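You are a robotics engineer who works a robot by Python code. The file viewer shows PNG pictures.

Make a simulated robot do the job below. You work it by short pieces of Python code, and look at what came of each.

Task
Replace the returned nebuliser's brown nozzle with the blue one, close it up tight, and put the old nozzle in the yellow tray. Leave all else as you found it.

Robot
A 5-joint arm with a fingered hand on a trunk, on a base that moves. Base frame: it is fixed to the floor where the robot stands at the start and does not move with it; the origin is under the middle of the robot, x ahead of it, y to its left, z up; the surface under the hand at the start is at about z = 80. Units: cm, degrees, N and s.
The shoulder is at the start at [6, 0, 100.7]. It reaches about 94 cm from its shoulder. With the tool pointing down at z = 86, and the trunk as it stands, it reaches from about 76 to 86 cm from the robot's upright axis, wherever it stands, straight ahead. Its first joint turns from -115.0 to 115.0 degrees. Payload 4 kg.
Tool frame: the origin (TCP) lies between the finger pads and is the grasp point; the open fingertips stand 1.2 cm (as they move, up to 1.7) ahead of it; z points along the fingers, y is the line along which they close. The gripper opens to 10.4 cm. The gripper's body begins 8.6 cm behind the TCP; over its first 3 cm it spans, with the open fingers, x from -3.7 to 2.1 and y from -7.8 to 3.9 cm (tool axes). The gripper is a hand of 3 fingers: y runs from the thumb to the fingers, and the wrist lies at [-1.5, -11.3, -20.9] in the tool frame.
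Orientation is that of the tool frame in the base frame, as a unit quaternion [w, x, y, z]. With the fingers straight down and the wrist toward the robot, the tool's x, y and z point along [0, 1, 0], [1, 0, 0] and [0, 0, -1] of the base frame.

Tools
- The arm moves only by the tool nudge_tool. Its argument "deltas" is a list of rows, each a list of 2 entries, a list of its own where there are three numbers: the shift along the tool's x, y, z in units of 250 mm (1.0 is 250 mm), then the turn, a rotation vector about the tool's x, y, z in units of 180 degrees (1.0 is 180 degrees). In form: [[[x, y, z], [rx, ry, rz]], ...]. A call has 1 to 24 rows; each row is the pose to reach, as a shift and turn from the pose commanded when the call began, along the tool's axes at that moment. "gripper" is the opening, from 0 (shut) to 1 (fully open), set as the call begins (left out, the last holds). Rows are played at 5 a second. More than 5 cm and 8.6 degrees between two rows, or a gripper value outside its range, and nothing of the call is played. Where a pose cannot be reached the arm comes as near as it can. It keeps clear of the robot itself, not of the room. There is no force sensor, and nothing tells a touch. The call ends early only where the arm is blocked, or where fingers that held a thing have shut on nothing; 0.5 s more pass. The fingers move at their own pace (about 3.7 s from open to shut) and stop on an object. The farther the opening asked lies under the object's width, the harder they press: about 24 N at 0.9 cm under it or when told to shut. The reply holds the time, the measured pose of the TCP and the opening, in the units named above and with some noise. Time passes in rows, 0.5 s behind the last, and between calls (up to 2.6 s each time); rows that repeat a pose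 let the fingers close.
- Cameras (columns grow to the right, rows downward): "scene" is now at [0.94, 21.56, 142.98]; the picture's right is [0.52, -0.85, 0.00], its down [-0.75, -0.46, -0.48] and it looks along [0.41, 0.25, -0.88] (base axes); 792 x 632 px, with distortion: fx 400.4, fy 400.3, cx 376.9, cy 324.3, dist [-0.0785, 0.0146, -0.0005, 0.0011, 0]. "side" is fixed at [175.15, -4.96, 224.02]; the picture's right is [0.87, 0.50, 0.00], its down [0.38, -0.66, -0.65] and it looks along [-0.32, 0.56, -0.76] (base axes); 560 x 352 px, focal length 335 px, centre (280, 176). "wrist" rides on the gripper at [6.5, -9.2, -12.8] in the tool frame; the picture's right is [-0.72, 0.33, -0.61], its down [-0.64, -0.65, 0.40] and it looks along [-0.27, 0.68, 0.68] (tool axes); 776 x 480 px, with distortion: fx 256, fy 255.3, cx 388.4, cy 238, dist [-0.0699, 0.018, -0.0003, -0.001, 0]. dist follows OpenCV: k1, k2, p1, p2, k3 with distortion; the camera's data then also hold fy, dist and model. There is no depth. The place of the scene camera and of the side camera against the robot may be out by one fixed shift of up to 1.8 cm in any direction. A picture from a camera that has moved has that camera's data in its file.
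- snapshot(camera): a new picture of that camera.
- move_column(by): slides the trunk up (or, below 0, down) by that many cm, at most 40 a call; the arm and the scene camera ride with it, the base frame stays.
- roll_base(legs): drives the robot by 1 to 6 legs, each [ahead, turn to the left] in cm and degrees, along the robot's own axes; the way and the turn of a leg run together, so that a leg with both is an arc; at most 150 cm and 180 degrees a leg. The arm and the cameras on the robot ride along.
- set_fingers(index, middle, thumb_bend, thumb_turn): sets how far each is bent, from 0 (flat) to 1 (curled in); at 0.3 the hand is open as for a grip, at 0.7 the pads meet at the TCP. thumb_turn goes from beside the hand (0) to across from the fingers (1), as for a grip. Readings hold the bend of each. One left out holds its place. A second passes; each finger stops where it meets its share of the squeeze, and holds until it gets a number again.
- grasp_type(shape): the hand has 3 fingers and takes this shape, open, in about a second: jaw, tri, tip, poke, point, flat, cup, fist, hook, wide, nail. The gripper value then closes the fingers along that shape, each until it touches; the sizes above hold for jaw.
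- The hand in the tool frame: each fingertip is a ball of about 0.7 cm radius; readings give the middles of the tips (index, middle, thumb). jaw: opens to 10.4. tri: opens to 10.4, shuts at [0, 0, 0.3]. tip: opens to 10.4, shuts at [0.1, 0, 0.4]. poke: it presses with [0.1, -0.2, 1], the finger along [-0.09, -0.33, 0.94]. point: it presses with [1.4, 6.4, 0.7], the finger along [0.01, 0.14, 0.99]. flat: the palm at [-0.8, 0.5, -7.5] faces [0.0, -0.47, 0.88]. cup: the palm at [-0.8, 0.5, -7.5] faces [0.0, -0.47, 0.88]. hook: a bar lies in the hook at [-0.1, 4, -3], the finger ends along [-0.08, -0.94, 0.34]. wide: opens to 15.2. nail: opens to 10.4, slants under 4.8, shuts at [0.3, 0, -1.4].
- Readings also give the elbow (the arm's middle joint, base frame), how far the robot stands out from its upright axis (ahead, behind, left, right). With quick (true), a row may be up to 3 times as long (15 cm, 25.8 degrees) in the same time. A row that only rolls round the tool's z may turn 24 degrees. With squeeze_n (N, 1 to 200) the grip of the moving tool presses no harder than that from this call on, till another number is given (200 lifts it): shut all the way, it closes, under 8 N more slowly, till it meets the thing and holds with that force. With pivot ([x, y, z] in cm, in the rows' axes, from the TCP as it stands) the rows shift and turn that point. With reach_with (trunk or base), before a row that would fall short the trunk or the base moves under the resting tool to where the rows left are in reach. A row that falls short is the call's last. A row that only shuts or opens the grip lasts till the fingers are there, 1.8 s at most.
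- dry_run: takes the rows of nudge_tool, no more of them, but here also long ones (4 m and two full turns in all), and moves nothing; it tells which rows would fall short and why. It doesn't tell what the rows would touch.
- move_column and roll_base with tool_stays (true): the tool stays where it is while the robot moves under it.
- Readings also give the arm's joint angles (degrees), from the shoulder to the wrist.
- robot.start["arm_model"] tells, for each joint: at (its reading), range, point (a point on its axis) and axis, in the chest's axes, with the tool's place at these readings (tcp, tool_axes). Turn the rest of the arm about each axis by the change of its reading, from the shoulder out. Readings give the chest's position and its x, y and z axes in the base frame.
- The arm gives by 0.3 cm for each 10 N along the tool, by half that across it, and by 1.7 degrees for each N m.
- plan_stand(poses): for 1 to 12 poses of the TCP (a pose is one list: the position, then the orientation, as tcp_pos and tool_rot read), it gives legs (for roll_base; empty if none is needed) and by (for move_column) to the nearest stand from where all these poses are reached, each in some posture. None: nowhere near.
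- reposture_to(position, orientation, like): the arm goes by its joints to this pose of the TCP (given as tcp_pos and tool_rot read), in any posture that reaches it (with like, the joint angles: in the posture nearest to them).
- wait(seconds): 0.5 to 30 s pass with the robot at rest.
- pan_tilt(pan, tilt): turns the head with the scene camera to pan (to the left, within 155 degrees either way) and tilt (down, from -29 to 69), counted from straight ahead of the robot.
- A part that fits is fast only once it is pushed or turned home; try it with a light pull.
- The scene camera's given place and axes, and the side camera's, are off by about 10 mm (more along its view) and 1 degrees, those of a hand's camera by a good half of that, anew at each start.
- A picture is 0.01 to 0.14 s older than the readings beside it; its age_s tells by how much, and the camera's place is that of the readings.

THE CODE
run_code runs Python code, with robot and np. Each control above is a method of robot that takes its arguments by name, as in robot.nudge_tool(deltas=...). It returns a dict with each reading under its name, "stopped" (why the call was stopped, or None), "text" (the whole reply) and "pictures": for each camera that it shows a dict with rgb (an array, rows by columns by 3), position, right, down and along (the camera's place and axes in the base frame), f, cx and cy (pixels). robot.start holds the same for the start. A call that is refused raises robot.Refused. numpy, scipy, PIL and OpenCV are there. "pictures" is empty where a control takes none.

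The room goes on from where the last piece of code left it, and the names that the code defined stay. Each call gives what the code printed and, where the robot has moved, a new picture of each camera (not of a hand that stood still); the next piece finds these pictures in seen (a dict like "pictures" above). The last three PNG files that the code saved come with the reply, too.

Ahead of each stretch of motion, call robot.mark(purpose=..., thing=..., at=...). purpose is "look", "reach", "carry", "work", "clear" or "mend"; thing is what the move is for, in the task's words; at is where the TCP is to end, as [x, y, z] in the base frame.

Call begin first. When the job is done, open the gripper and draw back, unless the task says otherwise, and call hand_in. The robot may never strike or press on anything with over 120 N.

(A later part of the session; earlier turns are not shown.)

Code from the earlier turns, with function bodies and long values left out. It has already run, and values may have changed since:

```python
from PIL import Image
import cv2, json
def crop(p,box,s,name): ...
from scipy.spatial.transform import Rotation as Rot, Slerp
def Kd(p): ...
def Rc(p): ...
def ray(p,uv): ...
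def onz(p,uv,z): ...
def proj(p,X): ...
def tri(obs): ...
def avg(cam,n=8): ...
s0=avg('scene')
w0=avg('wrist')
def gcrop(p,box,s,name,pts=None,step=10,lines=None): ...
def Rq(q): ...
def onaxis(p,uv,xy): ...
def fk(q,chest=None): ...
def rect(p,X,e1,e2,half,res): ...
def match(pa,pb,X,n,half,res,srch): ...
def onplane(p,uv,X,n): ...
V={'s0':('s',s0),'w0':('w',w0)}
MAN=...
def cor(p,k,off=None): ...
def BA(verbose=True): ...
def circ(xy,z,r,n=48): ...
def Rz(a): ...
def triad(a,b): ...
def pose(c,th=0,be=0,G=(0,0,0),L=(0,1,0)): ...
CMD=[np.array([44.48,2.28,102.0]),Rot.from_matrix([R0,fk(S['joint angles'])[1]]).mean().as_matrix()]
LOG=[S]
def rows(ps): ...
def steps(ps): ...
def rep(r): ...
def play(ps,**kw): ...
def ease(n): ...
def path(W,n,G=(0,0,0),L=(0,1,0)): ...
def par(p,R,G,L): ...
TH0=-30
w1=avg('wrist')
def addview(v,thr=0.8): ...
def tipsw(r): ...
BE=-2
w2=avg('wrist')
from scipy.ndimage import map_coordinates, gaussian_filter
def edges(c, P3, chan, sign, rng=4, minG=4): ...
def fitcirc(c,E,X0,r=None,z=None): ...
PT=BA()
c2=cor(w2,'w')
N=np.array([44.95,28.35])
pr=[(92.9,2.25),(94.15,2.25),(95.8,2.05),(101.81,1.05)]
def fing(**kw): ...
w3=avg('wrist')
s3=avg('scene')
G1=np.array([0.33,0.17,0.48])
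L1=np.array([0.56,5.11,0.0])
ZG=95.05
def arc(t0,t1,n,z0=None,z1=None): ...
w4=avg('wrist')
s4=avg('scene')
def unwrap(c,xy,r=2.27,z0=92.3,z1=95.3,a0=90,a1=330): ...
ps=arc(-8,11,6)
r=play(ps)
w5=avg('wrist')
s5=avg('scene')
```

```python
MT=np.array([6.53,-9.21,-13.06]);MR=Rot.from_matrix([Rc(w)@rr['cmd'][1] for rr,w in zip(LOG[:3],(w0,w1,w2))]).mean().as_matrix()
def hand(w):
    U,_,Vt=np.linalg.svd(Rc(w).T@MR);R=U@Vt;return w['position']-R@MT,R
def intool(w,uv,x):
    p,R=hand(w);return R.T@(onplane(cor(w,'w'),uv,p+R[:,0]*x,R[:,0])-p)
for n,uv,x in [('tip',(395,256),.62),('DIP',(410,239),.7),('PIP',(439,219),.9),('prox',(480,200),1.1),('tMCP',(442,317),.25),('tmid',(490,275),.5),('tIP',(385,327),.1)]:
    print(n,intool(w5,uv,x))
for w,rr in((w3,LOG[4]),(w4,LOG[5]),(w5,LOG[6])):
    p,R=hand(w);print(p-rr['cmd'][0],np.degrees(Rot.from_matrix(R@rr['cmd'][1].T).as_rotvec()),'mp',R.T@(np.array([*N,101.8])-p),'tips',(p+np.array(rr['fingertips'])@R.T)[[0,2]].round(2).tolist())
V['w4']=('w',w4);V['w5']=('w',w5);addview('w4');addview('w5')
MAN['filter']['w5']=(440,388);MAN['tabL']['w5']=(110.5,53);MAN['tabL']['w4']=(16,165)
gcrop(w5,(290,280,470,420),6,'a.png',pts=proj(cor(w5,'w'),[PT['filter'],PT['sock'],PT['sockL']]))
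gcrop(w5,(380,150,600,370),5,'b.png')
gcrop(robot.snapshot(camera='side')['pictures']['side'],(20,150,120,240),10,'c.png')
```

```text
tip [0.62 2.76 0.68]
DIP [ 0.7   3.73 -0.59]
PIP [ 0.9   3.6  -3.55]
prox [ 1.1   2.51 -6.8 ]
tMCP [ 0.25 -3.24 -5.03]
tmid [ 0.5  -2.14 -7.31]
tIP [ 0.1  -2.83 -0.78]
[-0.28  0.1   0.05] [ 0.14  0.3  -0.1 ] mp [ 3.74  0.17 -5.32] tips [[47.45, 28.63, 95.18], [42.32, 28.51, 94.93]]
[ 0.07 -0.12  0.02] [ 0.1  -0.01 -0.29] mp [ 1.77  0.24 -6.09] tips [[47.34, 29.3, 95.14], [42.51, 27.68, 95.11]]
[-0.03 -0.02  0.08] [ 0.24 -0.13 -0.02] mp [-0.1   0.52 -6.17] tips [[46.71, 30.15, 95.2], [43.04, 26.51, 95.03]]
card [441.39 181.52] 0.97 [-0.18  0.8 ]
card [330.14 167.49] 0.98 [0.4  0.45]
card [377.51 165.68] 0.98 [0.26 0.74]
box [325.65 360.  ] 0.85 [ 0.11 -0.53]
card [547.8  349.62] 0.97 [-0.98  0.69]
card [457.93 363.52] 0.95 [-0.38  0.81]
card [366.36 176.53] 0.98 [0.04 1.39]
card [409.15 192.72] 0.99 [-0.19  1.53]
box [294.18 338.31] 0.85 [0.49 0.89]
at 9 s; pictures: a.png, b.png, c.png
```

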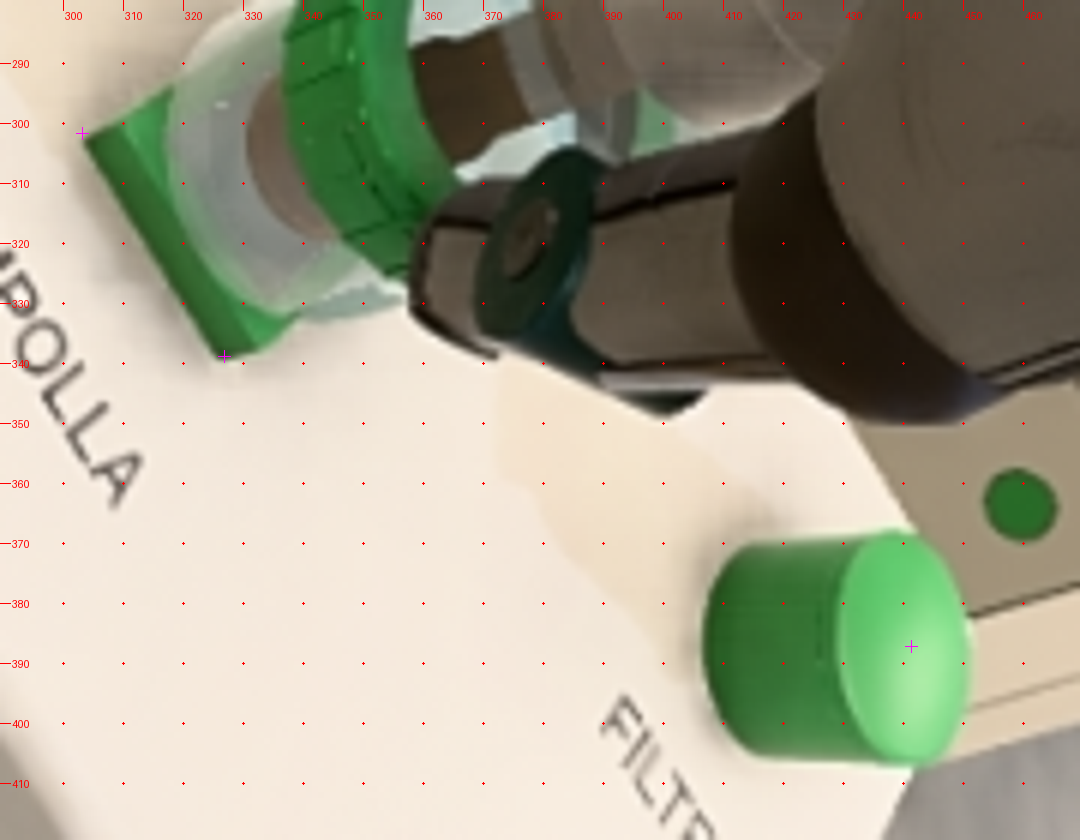

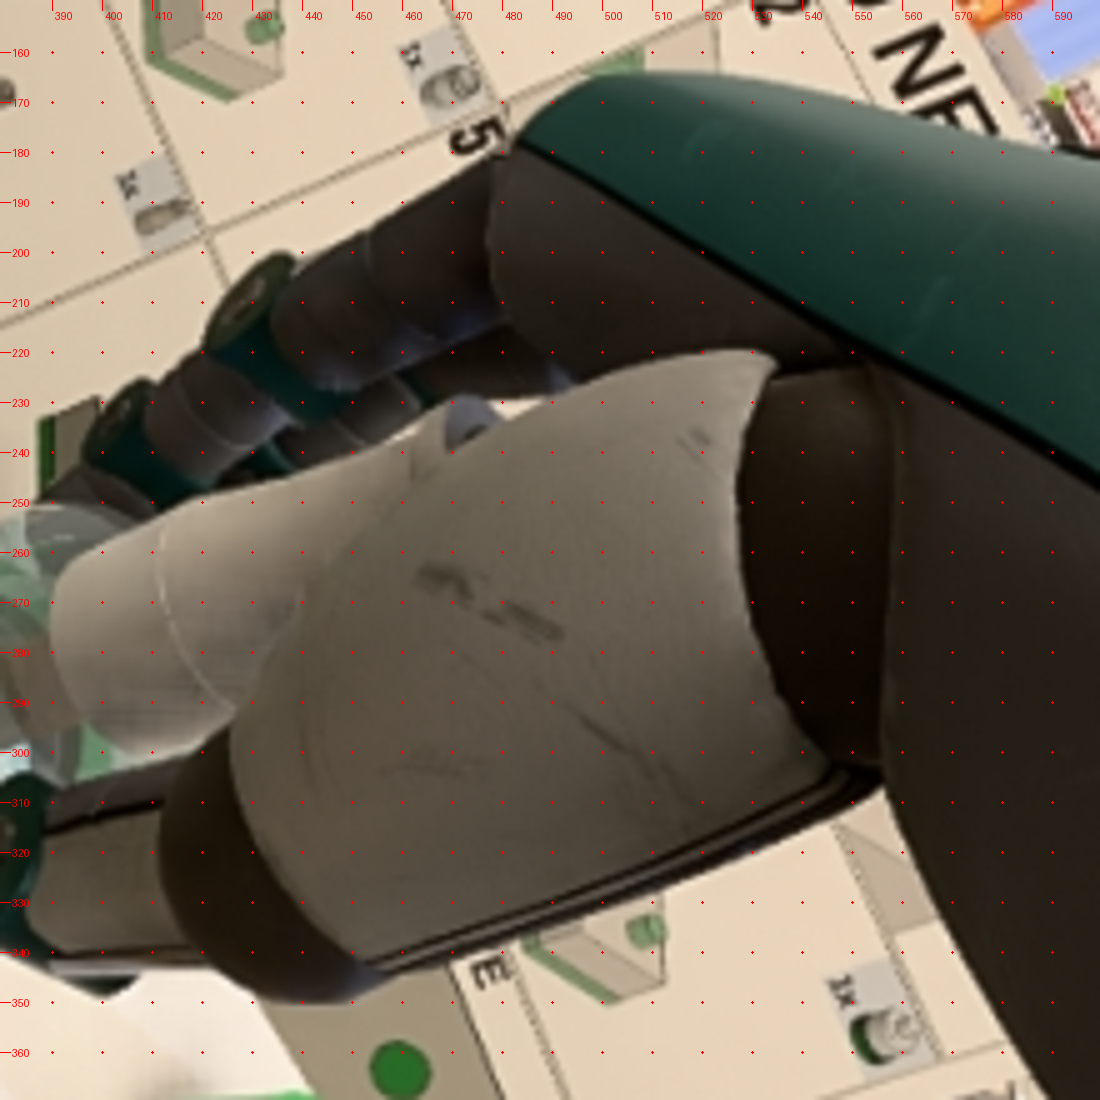

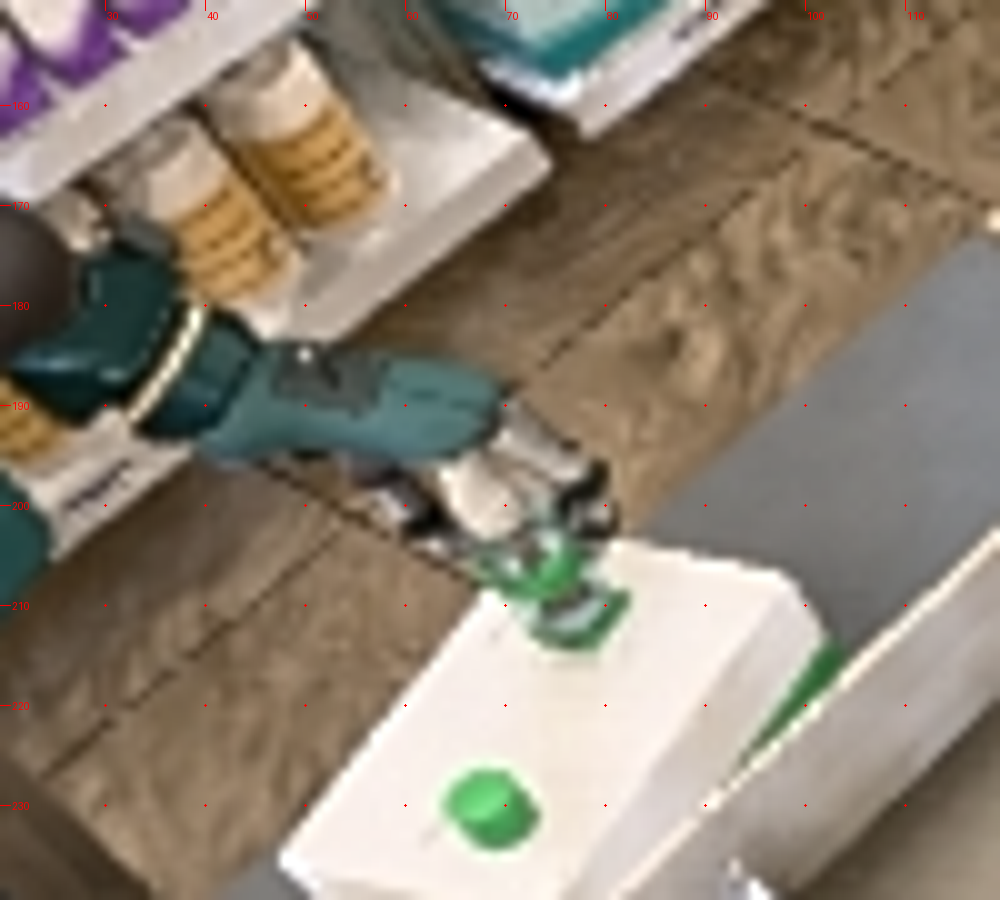

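```python
MAN['sock']['w5']=(327,339.5);MAN['sockL']['w5']=(303,303);MAN['filter']['w5']=(440,387.5)
PT=BA()
ps=arc(11,44,11,ZG,ZG+.03);print(steps(ps))
r=play(ps);print(r['chest axes'],r['joint angles'])
w6=avg('wrist');s6=avg('scene')
Image.fromarray(np.vstack([unwrap(cor(w,'w'),N+[.1,0]) for w in(w0,w4,w5,w6)])).save('a.png')
gcrop(w6,(310,180,500,370),6,'b.png',lines=[proj(cor(w6,'w'),circ(N,*p)) for p in pr[:1]])
gcrop(s6,(430,190,540,300),8,'c.png',lines=[proj(cor(s6,'s'),circ(N,*p)) for p in pr[-1:]])
```

```text
{'s': array([ 1.43, -0.49, -0.77, -0.86, -0.83,  0.51]), 'w': array([-0.39,  0.17,  1.17, -0.15, -0.91, -0.01])} [0.18 0.16 0.15 0.12 0.15 0.07 0.06 0.05 0.11 0.08 0.12 0.05] rms 0.8705916431719768
filter [51.28 18.84 90.87]
bluetop [44.8   0.35 85.76]
sock [43.75 26.21 88.38]
tabc [35.9  -9.99 79.84]
blueflange [44.85  0.31 80.35]
sockL [42.82 29.41 88.21]
mp [ 44.92  28.34 101.8 ]
tabL [33.88 59.53 79.85]
tips [ 0.61 -0.57 -0.21 -0.76  1.91 -0.92 -0.94 -0.71  0.69  0.89  0.38  0.96  0.97  1.26 -0.13 -0.11  2.55  0.03  0.14  2.31  0.32  0.6 ]
(np.float64(0.03936226297685783), np.float64(7.3534399708302))
t 11.9 stop None tcp [44.58, 28.13, 95.69] err [-0.24 -0.01  0.06] [-0.18  0.05  0.09] open 3.61 bend [0.54, 0.45, 0.64, 1.0] tips [[0.62, 2.71, 0.51], [-1.04, 3.93, 0.45], [0.1, -2.44, 0.47]] chest [-0.08, 0.07, 100.58]
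[[1.0, 0.0, 0.0005], [0.0, 1.0, 0.0002], [-0.0005, -0.0002, 1.0]] [-38.3, -1.2, 0.0, 139.5, 0.0, -17.1, -52.4]
at 12 s; pictures: scene, wrist, side, a.png, b.png, c.png
```

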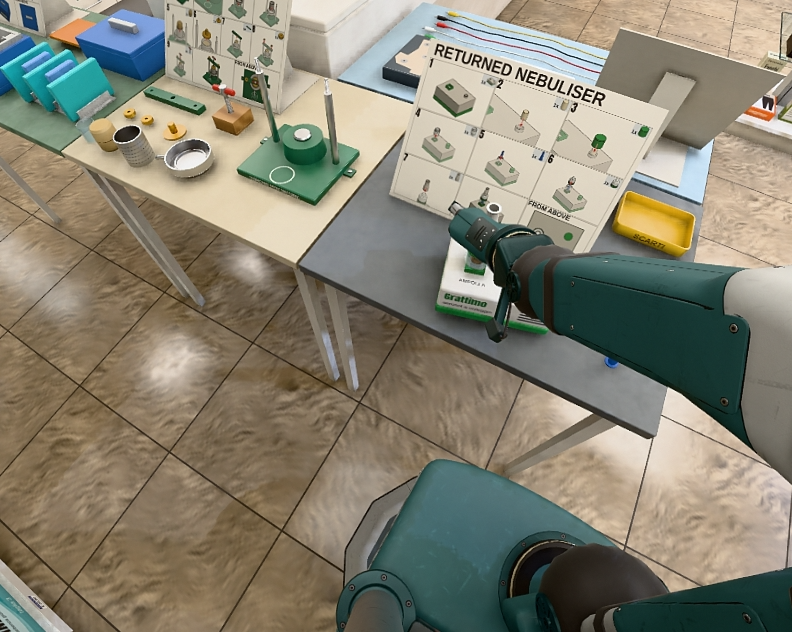

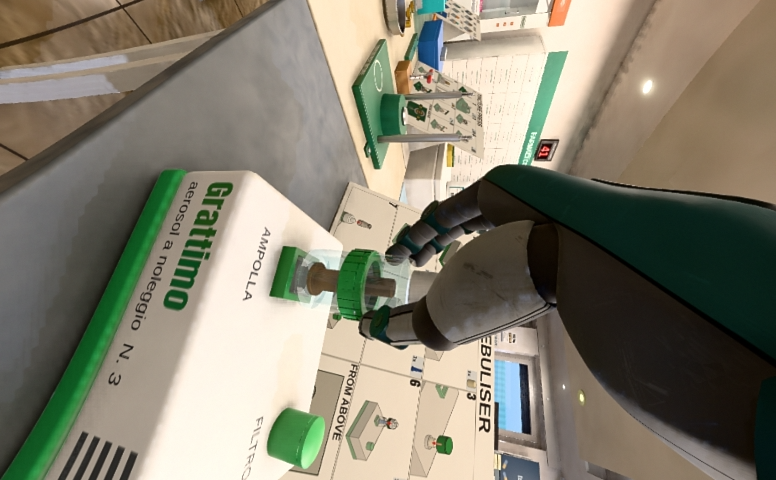

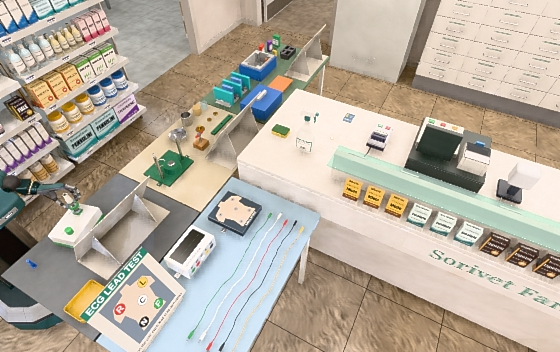

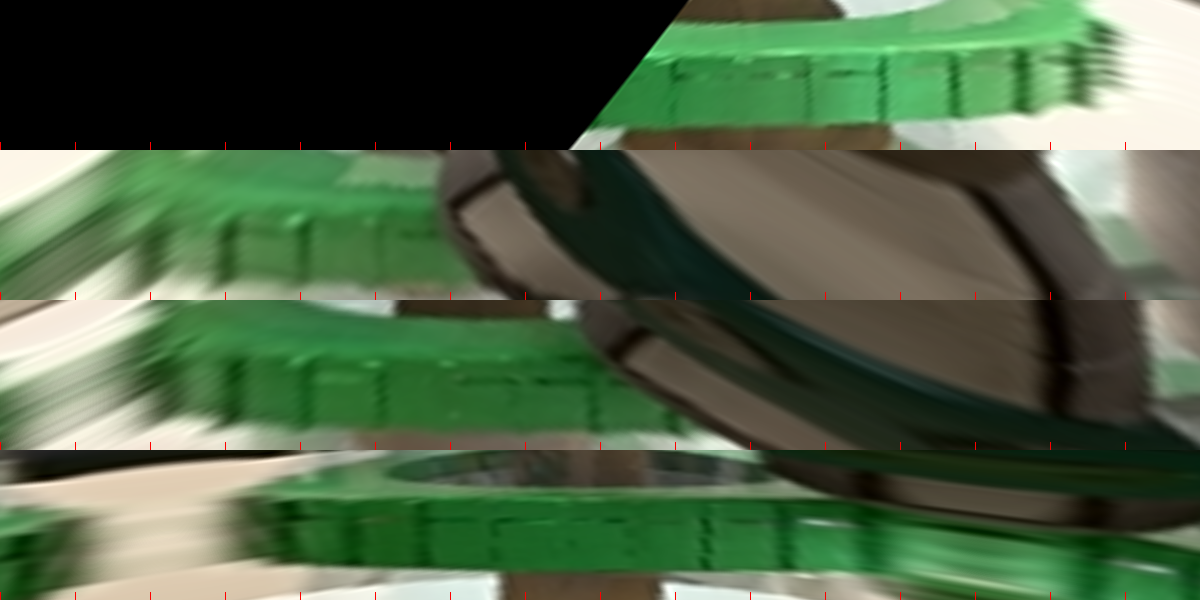

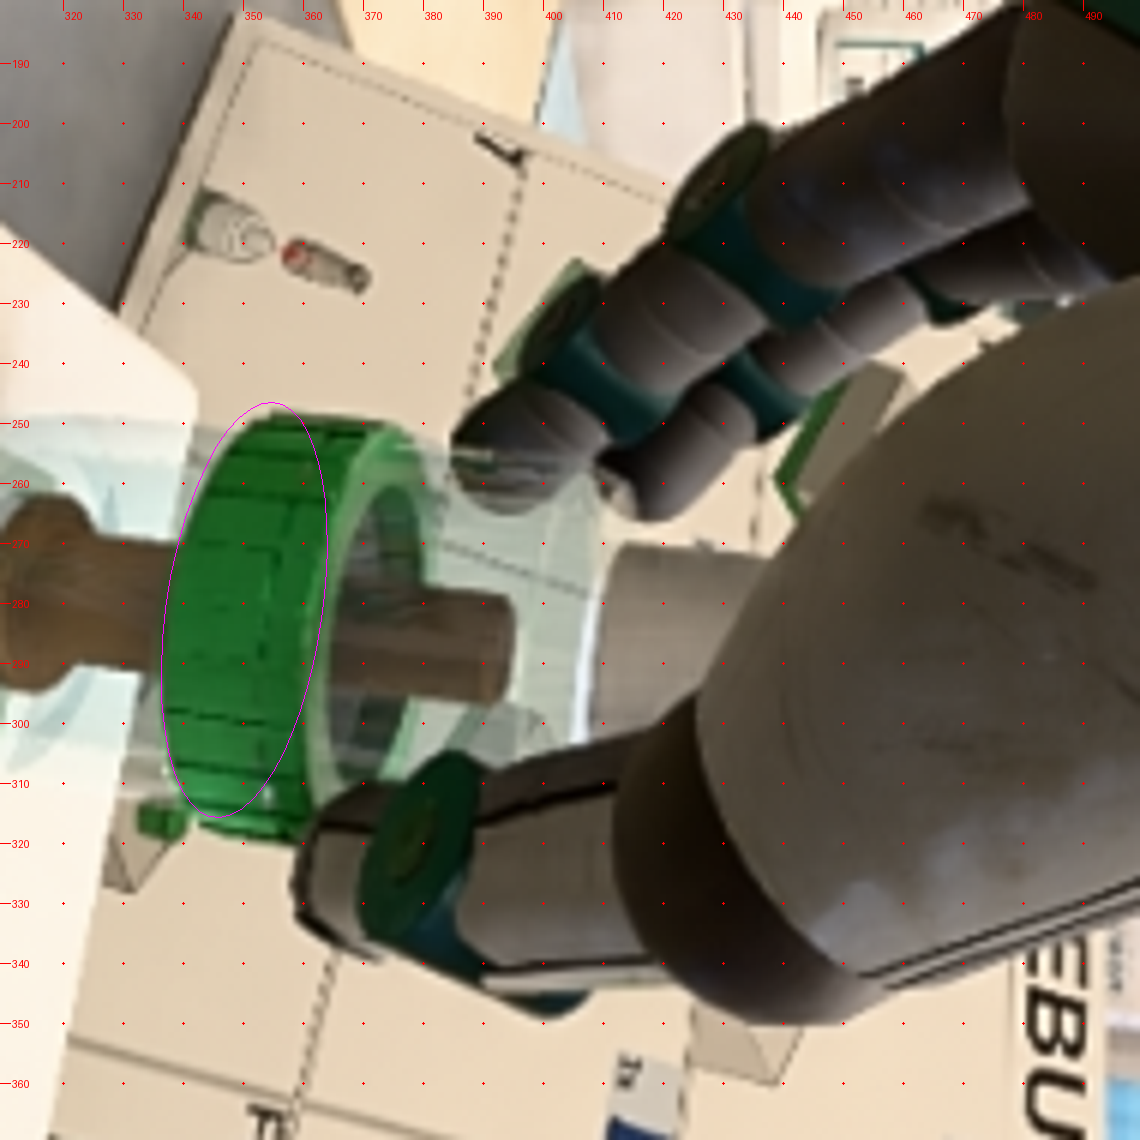

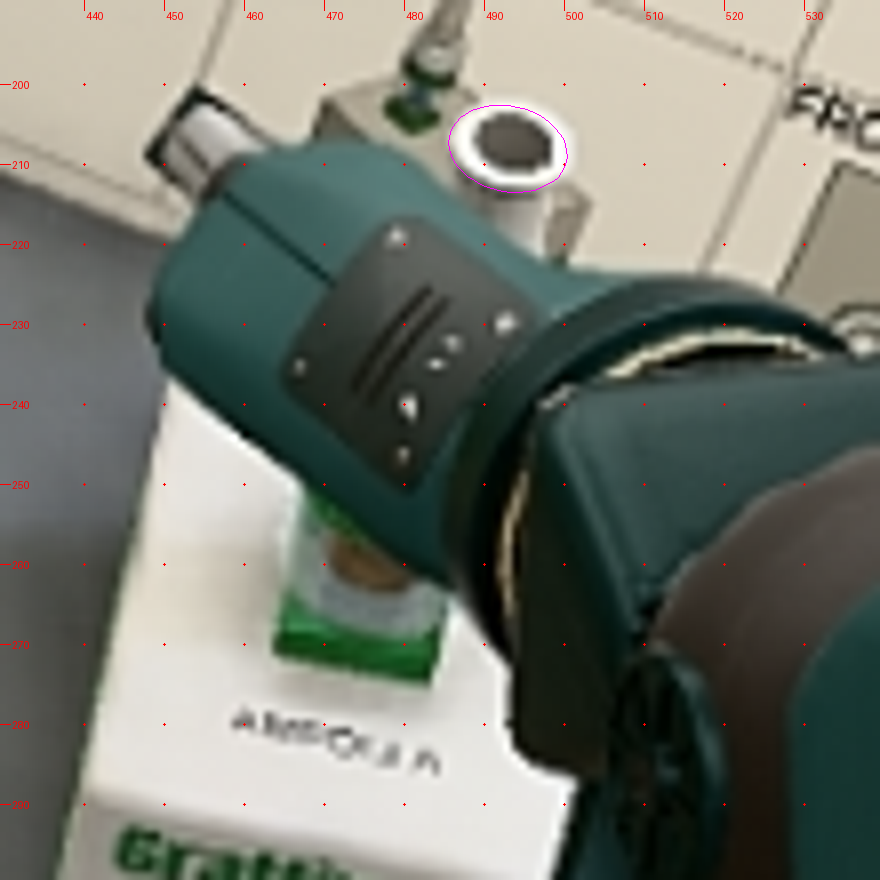

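```python
V['w6']=('w',w6);addview('w6')
gcrop(w6,(255,235,345,320),12,'a.png',pts=proj(cor(w6,'w'),[PT['sock'],PT['sockL']]))
def arcpts(xy,z,r,a0,a1,n=60):
    t=np.radians(np.linspace(a0,a1,n));return np.c_[xy[0]+r*np.cos(t),xy[1]+r*np.sin(t),np.full(n,z)]
RE={}
for v,w,a0,a1,z in(('w0',w0,210,300,92.8),('w1',w1,130,260,92.6),('w2',w2,115,178,92.6),('w4',w4,105,180,92.6),('w5',w5,115,215,92.7),('w6',w6,130,265,92.88)):
    c=cor(w,'w');E=edges(c,arcpts(N+[.1,0],z,2.27,a0,a1),'green',-1,3);RE[v]=(w,E)
    for rr_ in (2.2,2.25): 
        x,e=fitcirc(c,E,[*N,z],r=rr_);print(v,len(E),rr_,x,round(e,3),end=' | ')
    print()
for s in(s0,s6):
    c=cor(s,'s');E=edges(c,circ(N,101.85,.7),'lum',1,2.5);x,e=fitcirc(c,E,[*N,0],z=101.8);print(x,proj(c,[x[0],x[1],101.8]),onaxis(c,proj(c,[x[0],x[1],101.8])[0],N))
gcrop(w6,(320,235,420,335),10,'b.png',pts=RE['w6'][1])
```

```text
card [439.72 448.64] 0.98 [-0.22  0.99]
card [375.41 426.45] 0.96 [-0.24  1.29]
card [346.96 398.05] 0.93 [-0.09  1.47]
card [416.35 362.68] 0.83 [0.33 1.32]
card [415.16 445.59] 0.95 [1.02 1.27]
card [429.17 396.75] 0.93 [-0.46  1.32]
card [354.21 222.01] 0.97 [0.55 1.68]
card [336.99 435.02] 0.88 [-0.38  1.42]
card [353.98 373.05] 0.97 [-0.13  1.56]
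box [254.79 263.58] 0.84 [1.24 2.54]
w0 53 2.2 [45.16 28.86 92.17] 0.006 | w0 53 2.25 [45.37 29.32 91.67] 0.006 | 
w1 31 2.2 [44.27 27.79 96.31] 0.009 | w1 31 2.25 [44.43 27.87 95.85] 0.009 | 
w2 60 2.2 [45.   28.42 92.57] 0.008 | w2 60 2.25 [45.2  28.44 92.21] 0.009 | 
w4 60 2.2 [45.13 28.37 92.31] 0.006 | w4 60 2.25 [45.35 28.36 91.95] 0.006 | 
w5 60 2.2 [45.08 28.31 92.55] 0.008 | w5 60 2.25 [45.34 28.32 92.23] 0.008 | 
w6 55 2.2 [45.48 28.42 92.66] 0.012 | w6 55 2.25 [45.82 28.57 92.51] 0.013 | 
[45.03 28.28  0.71] [[493.75 208.03]] [ 44.97  28.26 101.86]
[45.13 28.31  0.7 ] [[493.73 207.41]] [ 44.96  28.28 101.96]
at 12 s; pictures: a.png, b.png
```

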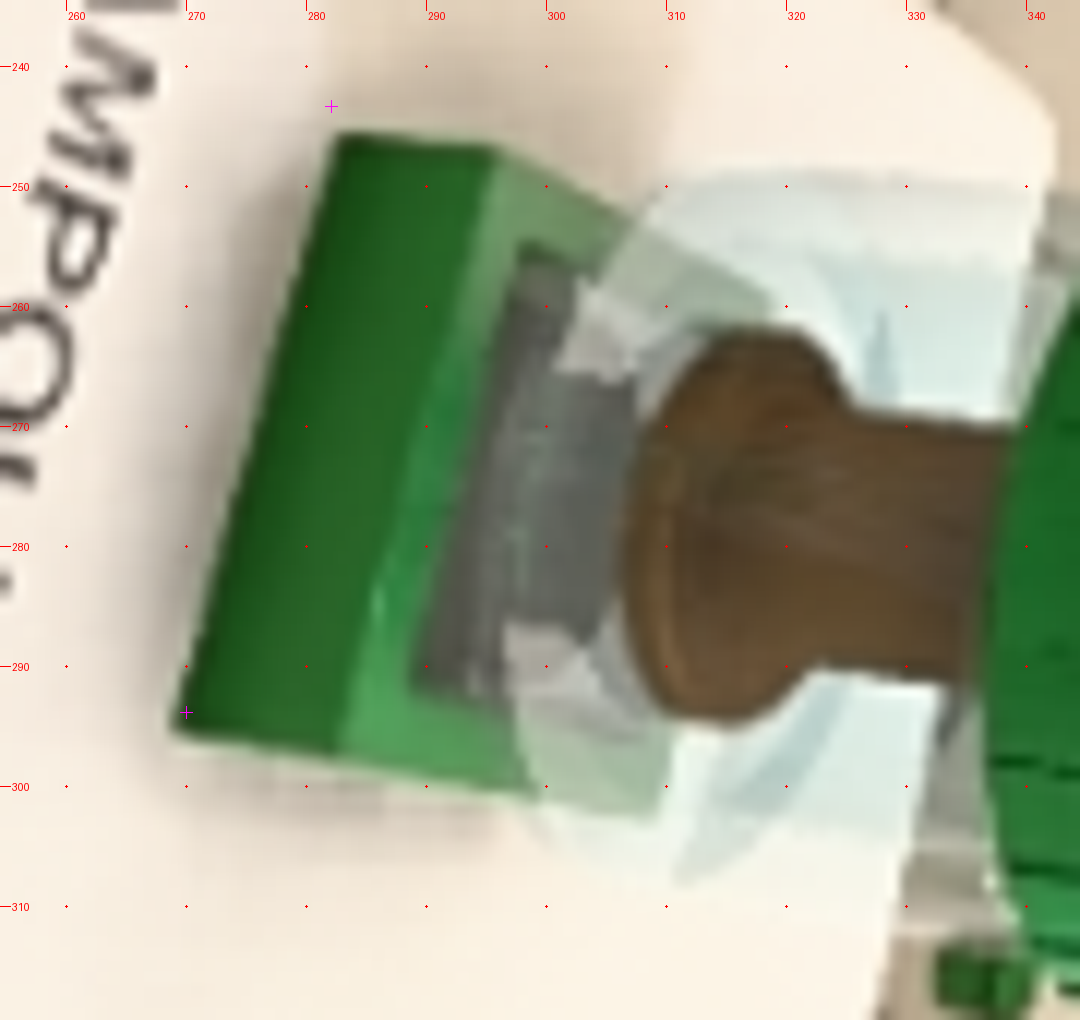

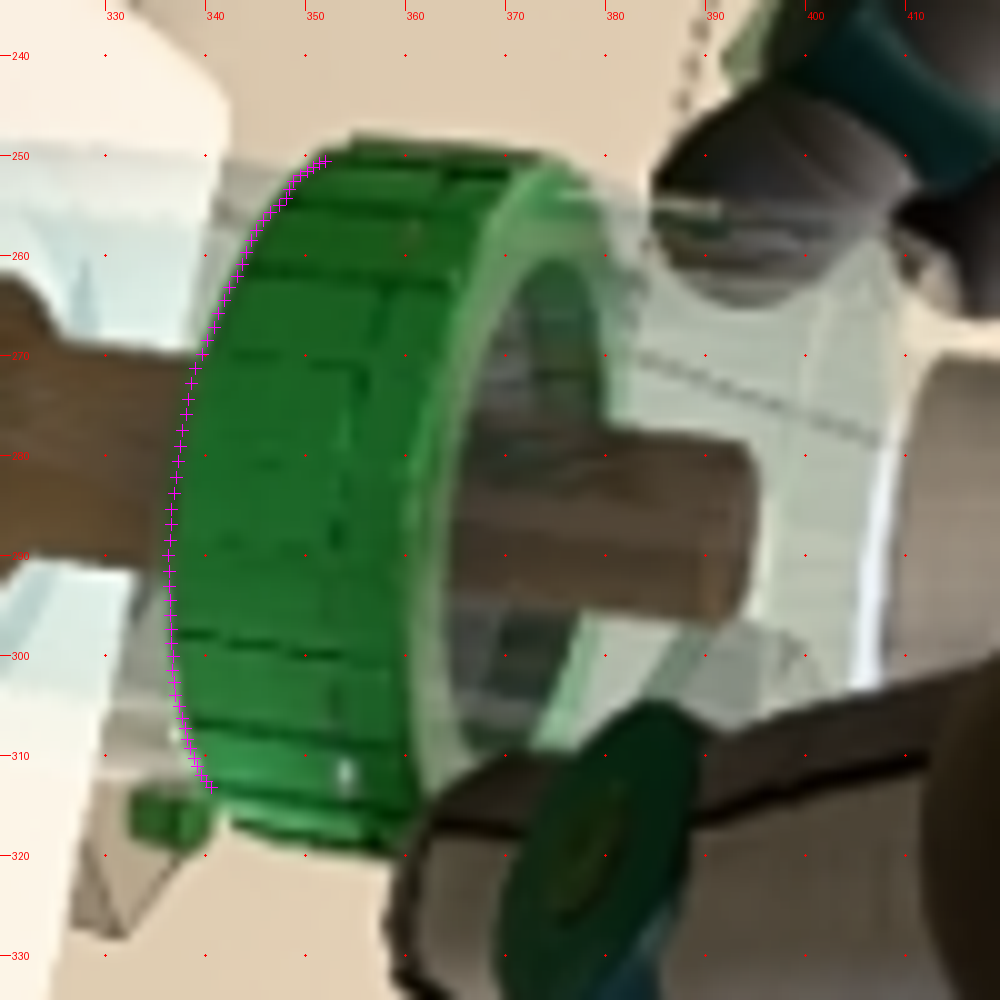

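```python
def trap(n,k=2):
    v=np.minimum(np.minimum(np.arange(1,n+1),np.arange(n,0,-1))/(k+1),1);return np.cumsum(v)/v.sum()
def stroke(t0,t1,z0,z1,dmax=8.2):
    u=np.linspace(0,1,81);P_=[pose([*N,z0],t0+(t1-t0)*a,BE,G1,L1) for a in u]
    d=np.r_[0,np.cumsum([np.degrees(Rot.from_matrix(P_[i][1].T@P_[i+1][1]).magnitude()) for i in range(80)])]
    n=int(np.ceil(d[-1]/dmax))+2
    return [pose([*N,z0+(z1-z0)*a],t0+(t1-t0)*a,BE,G1,L1) for a in np.interp(trap(n)*d[-1],d,u)]
def mptop(s,guess=None):
    c=cor(s,'s');g=c['rgb'].astype(float).mean(2).astype(np.float32)
    T=s0['rgb'].astype(float).mean(2).astype(np.float32)[203:214,487:501]
    m=cv2.matchTemplate(g[185:232,470:520],T,cv2.TM_CCOEFF_NORMED);j,i=np.unravel_index(m.argmax(),m.shape)
    X=onz(c,(493.75+i+470-487,208+j+185-203),101.86)
    E=edges(c,circ(X,101.86,.7),'lum',1,2.0);x,e=fitcirc(c,E,X,z=101.86);uv=proj(c,[x[0],x[1],101.86])[0]
    return round(float(m.max()),2),uv,onaxis(c,uv,[44.97,28.26]).round(3).tolist()
MAN['sock']['w6']=(268.7,295.5);MAN['sockL']['w6']=(282.6,245.3)
PT=BA()
N=np.array([44.95,28.3])
robot.mark(purpose='work',thing="nebuliser's top",at=[float(v) for v in CMD[0]])
fing(index=0.46,thumb_bend=0.46)
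ps=stroke(44,-33,95.08,95.1);print(len(ps),steps(ps));play(ps,squeeze_n=14)
w7=avg('wrist',4)
r=fing(index=0.6,thumb_bend=0.595);print(r['chest axes'])
r=play(stroke(-33,44,95.1,95.2));print(r['chest axes'])
w8=avg('wrist');s8=avg('scene')
for s in(s0,s6,s8): print(mptop(s))
Image.fromarray(np.vstack([unwrap(cor(w,'w'),N+[.1,0]) for w in(w6,w8)])).save('a.png')
gcrop(w8,(260,220,440,350),6,'b.png')
```

```text
{'s': array([ 1.44, -0.5 , -0.66, -0.8 , -0.78,  0.53]), 'w': array([-0.35,  0.13,  1.24, -0.12, -0.89,  0.01])} [0.17 0.14 0.14 0.1  0.14 0.07 0.05 0.04 0.06 0.07 0.11 0.05] rms 0.898310467908086
filter [51.43 18.85 90.8 ]
bluetop [44.89  0.34 85.75]
sock [43.87 26.22 88.31]
tabc [ 36.01 -10.    79.83]
blueflange [44.96  0.3  80.34]
sockL [42.9  29.4  88.29]
mp [ 45.01  28.32 101.78]
tabL [33.99 59.45 79.91]
tips [ 0.09 -0.08 -0.66 -0.24  0.77  0.83 -0.9  -0.32  0.64  1.16  0.32  1.23  0.39  1.85 -0.63  0.51  1.59  1.42 -0.15  2.54  0.03  0.88]
t 12.9 stop None tcp [44.75, 28.1, 95.56] err [-0.07 -0.04 -0.07] [-0.07  0.03  0.13] open 6.35 bend [0.46, 0.45, 0.45, 1.0] tips [[0.61, 3.86, 0.42], [-1.04, 3.93, 0.45], [-0.32, -3.98, 0.28]] chest [-0.04, 0.09, 100.58]
16 (np.float64(0.06844189488138427), np.float64(8.117531393823716))
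t 16.5 stop None tcp [44.5, 27.84, 95.28] err [-0.22  0.06 -0.03] [-0.02  0.17 -0.02] open 6.26 bend [0.46, 0.45, 0.46, 1.0] tips [[0.61, 3.86, 0.42], [-1.04, 3.93, 0.45], [-0.22, -3.87, 0.32]] chest [-0.04, 0.09, 100.58]
t 17.7 stop None tcp [44.53, 27.79, 95.28] err [-0.19  0.01 -0.03] [-0.13  0.08  0.04] open 3.73 bend [0.53, 0.45, 0.58, 1.0] tips [[0.72, 2.78, 0.45], [-1.04, 3.93, 0.45], [-0.02, -2.43, 0.34]] chest [-0.03, 0.08, 100.58]
[[1.0, -0.0001, -0.0001], [0.0001, 1.0, 0.0], [0.0001, 0.0, 1.0]]
t 21.2 stop None tcp [44.86, 28.19, 95.73] err [ 0.04  0.1  -0.02] [-0.15 -0.1   0.02] open 3.73 bend [0.54, 0.45, 0.59, 1.0] tips [[0.71, 2.67, 0.56], [-1.04, 3.93, 0.45], [0.09, -2.34, 0.38]] chest [-0.03, 0.07, 100.58]
[[1.0, -0.0001, -0.0001], [0.0001, 1.0, 0.0001], [0.0001, -0.0001, 1.0]]
(1.0, array([493.74, 208.04]), [44.975, 28.233, 101.92])
(0.93, array([493.7, 207.4]), [44.971, 28.253, 102.021])
(0.94, array([493.61, 207.33]), [44.971, 28.255, 102.057])
at 21 s; pictures: scene, wrist, side, a.png, b.png
```

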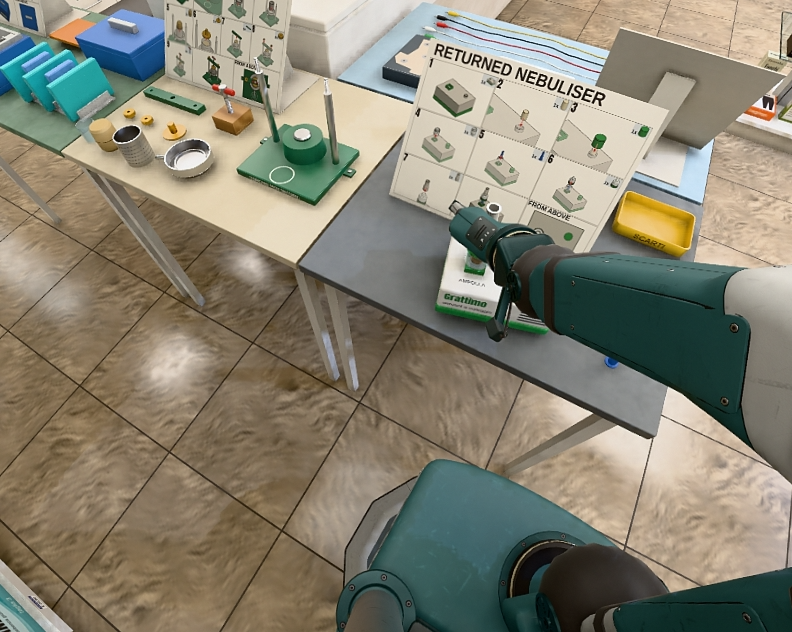

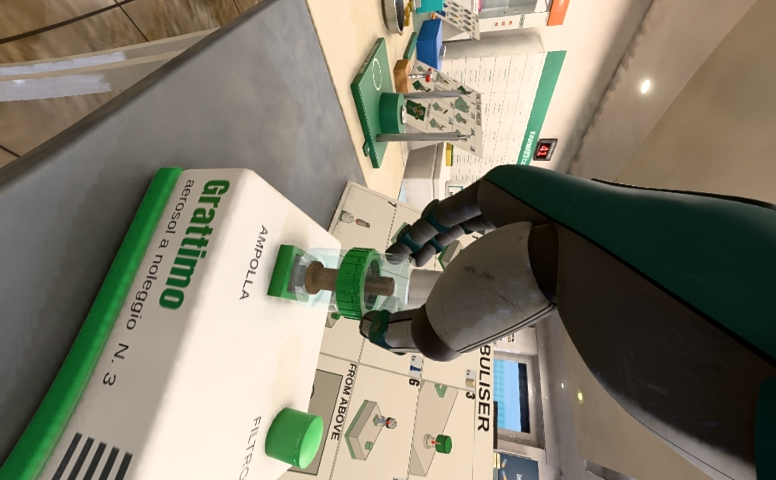

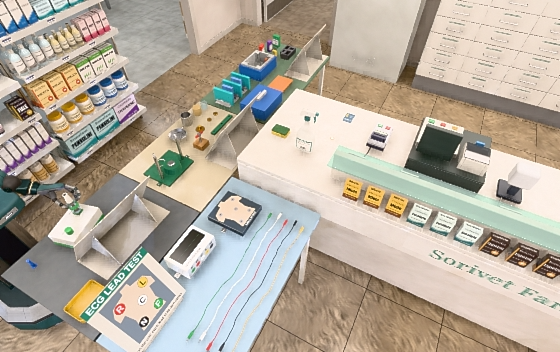

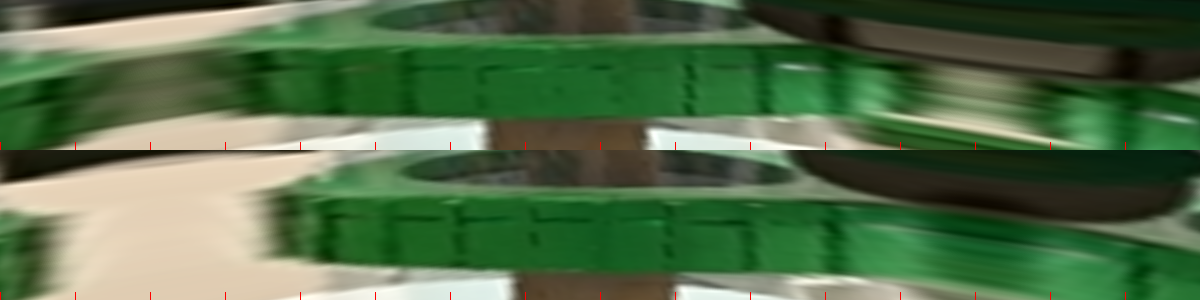

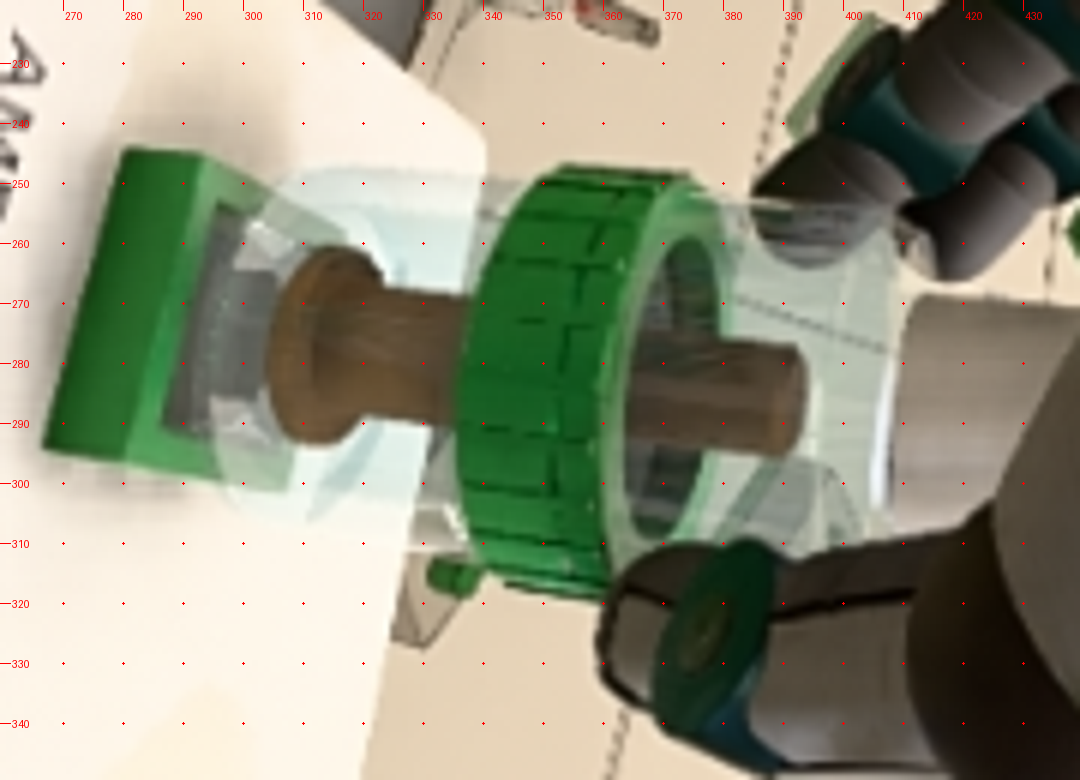

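```python
def zedge(c,XY,z0,sign,rng=.5,chan='green'):
    im=c['rgb'].astype(float);I={'green':im[...,1]-(im[...,0]+im[...,2])/2,'red':im[...,0],'lum':im.mean(2),'blue':im[...,2]-im[...,0],'g':im[...,1]}[chan]
    z=np.arange(z0-rng,z0+rng,.005);v=0
    for xy in XY:
        q=proj(c,np.c_[np.tile(xy,(len(z),1)),z]);v=v+map_coordinates(I,[q[:,1],q[:,0]],order=1)
    g=sign*np.gradient(gaussian_filter(v,10));return z[g.argmax()]
def gap(w,z0=92.9):
    c=cor(w,'w');a,b=np.array([43.87,26.22]),np.array([42.9,29.4])
    zs=zedge(c,[a+(b-a)*t for t in np.linspace(.15,.85,25)],88.3,-1,chan='red')
    zr=zedge(c,arcpts([45.05,28.3],0,2.2,180,232,25)[:,:2],z0,1,.7)
    return round(zs,3),round(zr,3),round(zr-zs,3)
print(gap(w6),gap(w8))
```

```text
(np.float64(88.295), np.float64(92.915), np.float64(4.62)) (np.float64(88.125), np.float64(92.84), np.float64(4.715))
at 21 s; pictures: none, as the robot has not moved
```

```python
ZC=95.2;HIST=[(w6,s6),(w8,s8)]
def unscrew():
    global ZC
    fing(index=0.46,thumb_bend=0.46)
    play(stroke(44,-33,ZC,ZC))
    fing(index=0.6,thumb_bend=0.595)
    r=play(stroke(-33,44,ZC,ZC+.1));ZC+=.1;print(r['chest axes'])
    w,s=avg('wrist'),avg('scene');HIST.append((w,s))
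    for a,b in HIST: print(gap(a),mptop(b))
    gcrop(w,(260,220,440,350),6,'b.png')
unscrew()
```

```text
t 22.1 stop None tcp [44.64, 28.18, 95.8] err [-0.18  0.09  0.05] [0.2  0.11 0.16] open 6.42 bend [0.46, 0.45, 0.45, 1.0] tips [[0.65, 3.73, 0.4], [-1.04, 3.93, 0.45], [-0.14, -3.98, 0.2]] chest [-0.04, 0.09, 100.58]
t 25.8 stop None tcp [44.66, 27.67, 95.31] err [-0.06 -0.11 -0.1 ] [-0.02  0.17 -0.02] open 6.31 bend [0.46, 0.45, 0.46, 1.0] tips [[0.65, 3.73, 0.4], [-1.04, 3.93, 0.45], [-0.14, -3.98, 0.2]] chest [-0.03, 0.1, 100.58]
t 27.0 stop None tcp [44.63, 27.76, 95.52] err [-0.09 -0.02  0.11] [-0.02  0.17 -0.02] open 3.74 bend [0.53, 0.45, 0.59, 1.0] tips [[0.57, 2.79, 0.47], [-1.04, 3.93, 0.45], [0.11, -2.42, 0.43]] chest [-0.05, 0.08, 100.58]
t 30.6 stop None tcp [44.6, 28.09, 95.82] err [-0.22 -0.   -0.03] [-0.11 -0.32  0.16] open 3.72 bend [0.53, 0.45, 0.59, 1.0] tips [[0.62, 2.84, 0.66], [-1.04, 3.93, 0.45], [0.11, -2.42, 0.43]] chest [-0.03, 0.07, 100.58]
[[1.0, -0.0001, -0.0001], [0.0001, 1.0, 0.0001], [0.0001, -0.0001, 1.0]]
(np.float64(88.295), np.float64(92.915), np.float64(4.62)) (0.93, array([493.7, 207.4]), [44.971, 28.253, 102.021])
(np.float64(88.125), np.float64(92.84), np.float64(4.715)) (0.94, array([493.61, 207.33]), [44.971, 28.255, 102.057])
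(np.float64(88.22), np.float64(92.99), np.float64(4.77)) (0.96, array([493.84, 206.96]), [44.975, 28.234, 102.129])
at 31 s; pictures: scene, wrist, side, b.png
```

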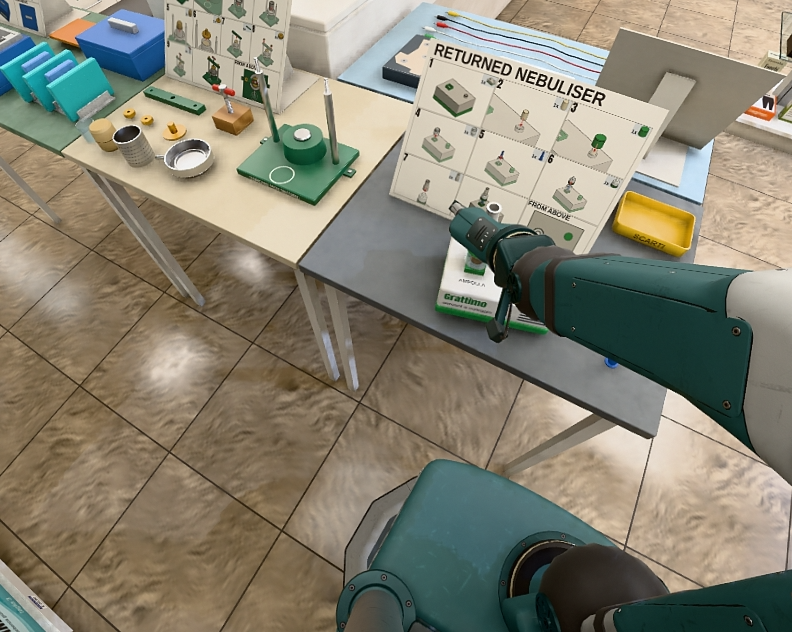

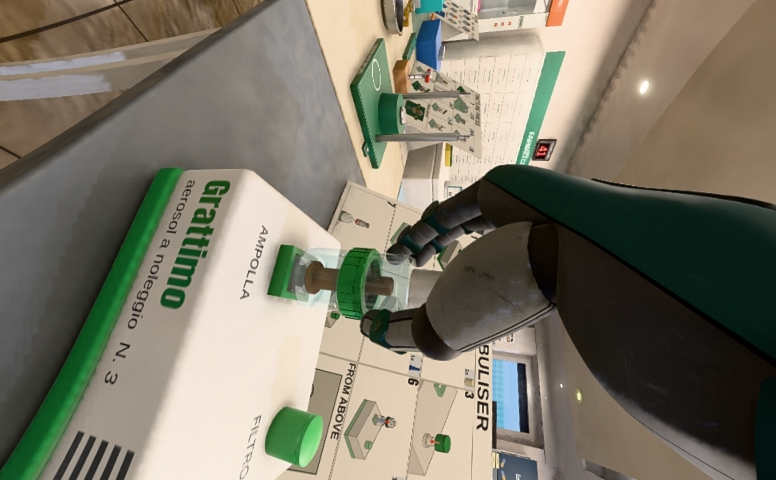

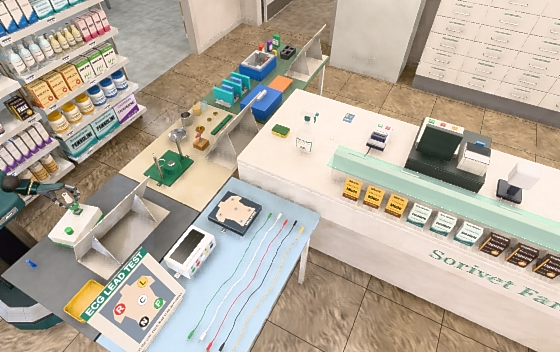

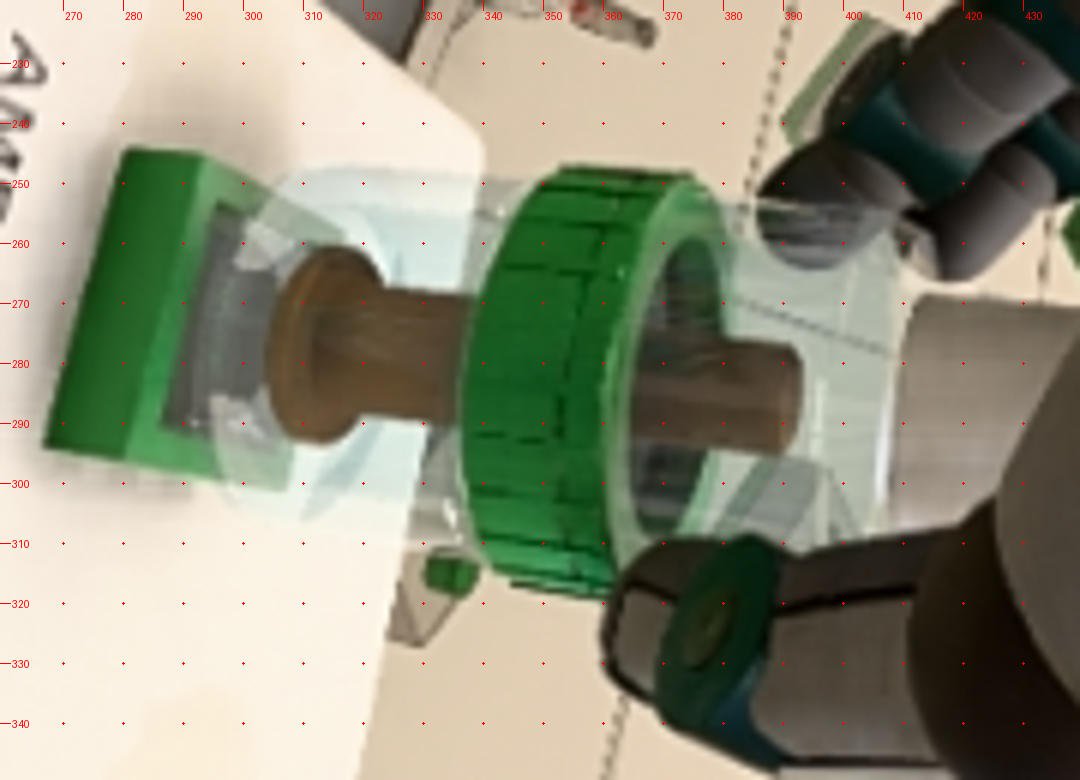

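```python
def unscrew(z0,z1):
    global ZC
    fing(index=0.46,thumb_bend=0.46)
    play(stroke(44,-33,ZC,z0))
    fing(index=0.6,thumb_bend=0.595)
    r=play(stroke(-33,44,z0,z1));ZC=z1;print(r['chest axes'])
    w,s=avg('wrist'),avg('scene');HIST.append((w,s))
    for a,b in HIST: print(gap(a,93.1),mptop(b))
    gcrop(w,(260,220,440,350),6,'b.png')
unscrew(95.2,95.6)
```

```text
t 31.6 stop None tcp [44.6, 28.11, 95.82] err [-0.22  0.02 -0.03] [-0.08 -0.11  0.16] open 6.31 bend [0.46, 0.45, 0.46, 1.0] tips [[0.66, 3.75, 0.44], [-1.04, 3.93, 0.45], [-0.06, -4.0, 0.34]] chest [-0.04, 0.09, 100.58]
t 35.2 stop None tcp [44.73, 27.85, 95.51] err [0.01 0.07 0.1 ] [ 0.05  0.09 -0.04] open 6.31 bend [0.46, 0.45, 0.46, 1.0] tips [[0.66, 3.75, 0.44], [-1.04, 3.93, 0.45], [-0.06, -3.92, 0.29]] chest [-0.04, 0.09, 100.58]
t 36.3 stop None tcp [44.55, 27.87, 95.52] err [-0.17  0.09  0.11] [ 0.04 -0.06 -0.09] open 3.75 bend [0.52, 0.45, 0.59, 1.0] tips [[0.6, 2.91, 0.61], [-1.04, 3.93, 0.45], [0.08, -2.39, 0.23]] chest [-0.06, 0.08, 100.59]
t 39.8 stop None tcp [44.79, 28.09, 96.05] err [-0.03 -0.   -0.1 ] [0.13 0.13 0.01] open 3.77 bend [0.52, 0.45, 0.59, 1.0] tips [[0.61, 2.84, 0.58], [-1.04, 3.93, 0.45], [0.28, -2.44, 0.44]] chest [-0.02, 0.07, 100.58]
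[[1.0, -0.0001, -0.0002], [0.0001, 1.0, 0.0001], [0.0002, -0.0001, 1.0]]
(np.float64(88.295), np.float64(92.915), np.float64(4.62)) (0.93, array([493.7, 207.4]), [44.971, 28.253, 102.021])
(np.float64(88.125), np.float64(92.84), np.float64(4.715)) (0.94, array([493.61, 207.33]), [44.971, 28.255, 102.057])
(np.float64(88.22), np.float64(92.99), np.float64(4.77)) (0.96, array([493.84, 206.96]), [44.975, 28.234, 102.129])
(np.float64(88.13), np.float64(93.005), np.float64(4.875)) (0.9, array([494.02, 206.45]), [44.975, 28.232, 102.23])
at 40 s; pictures: scene, wrist, side, b.png
```

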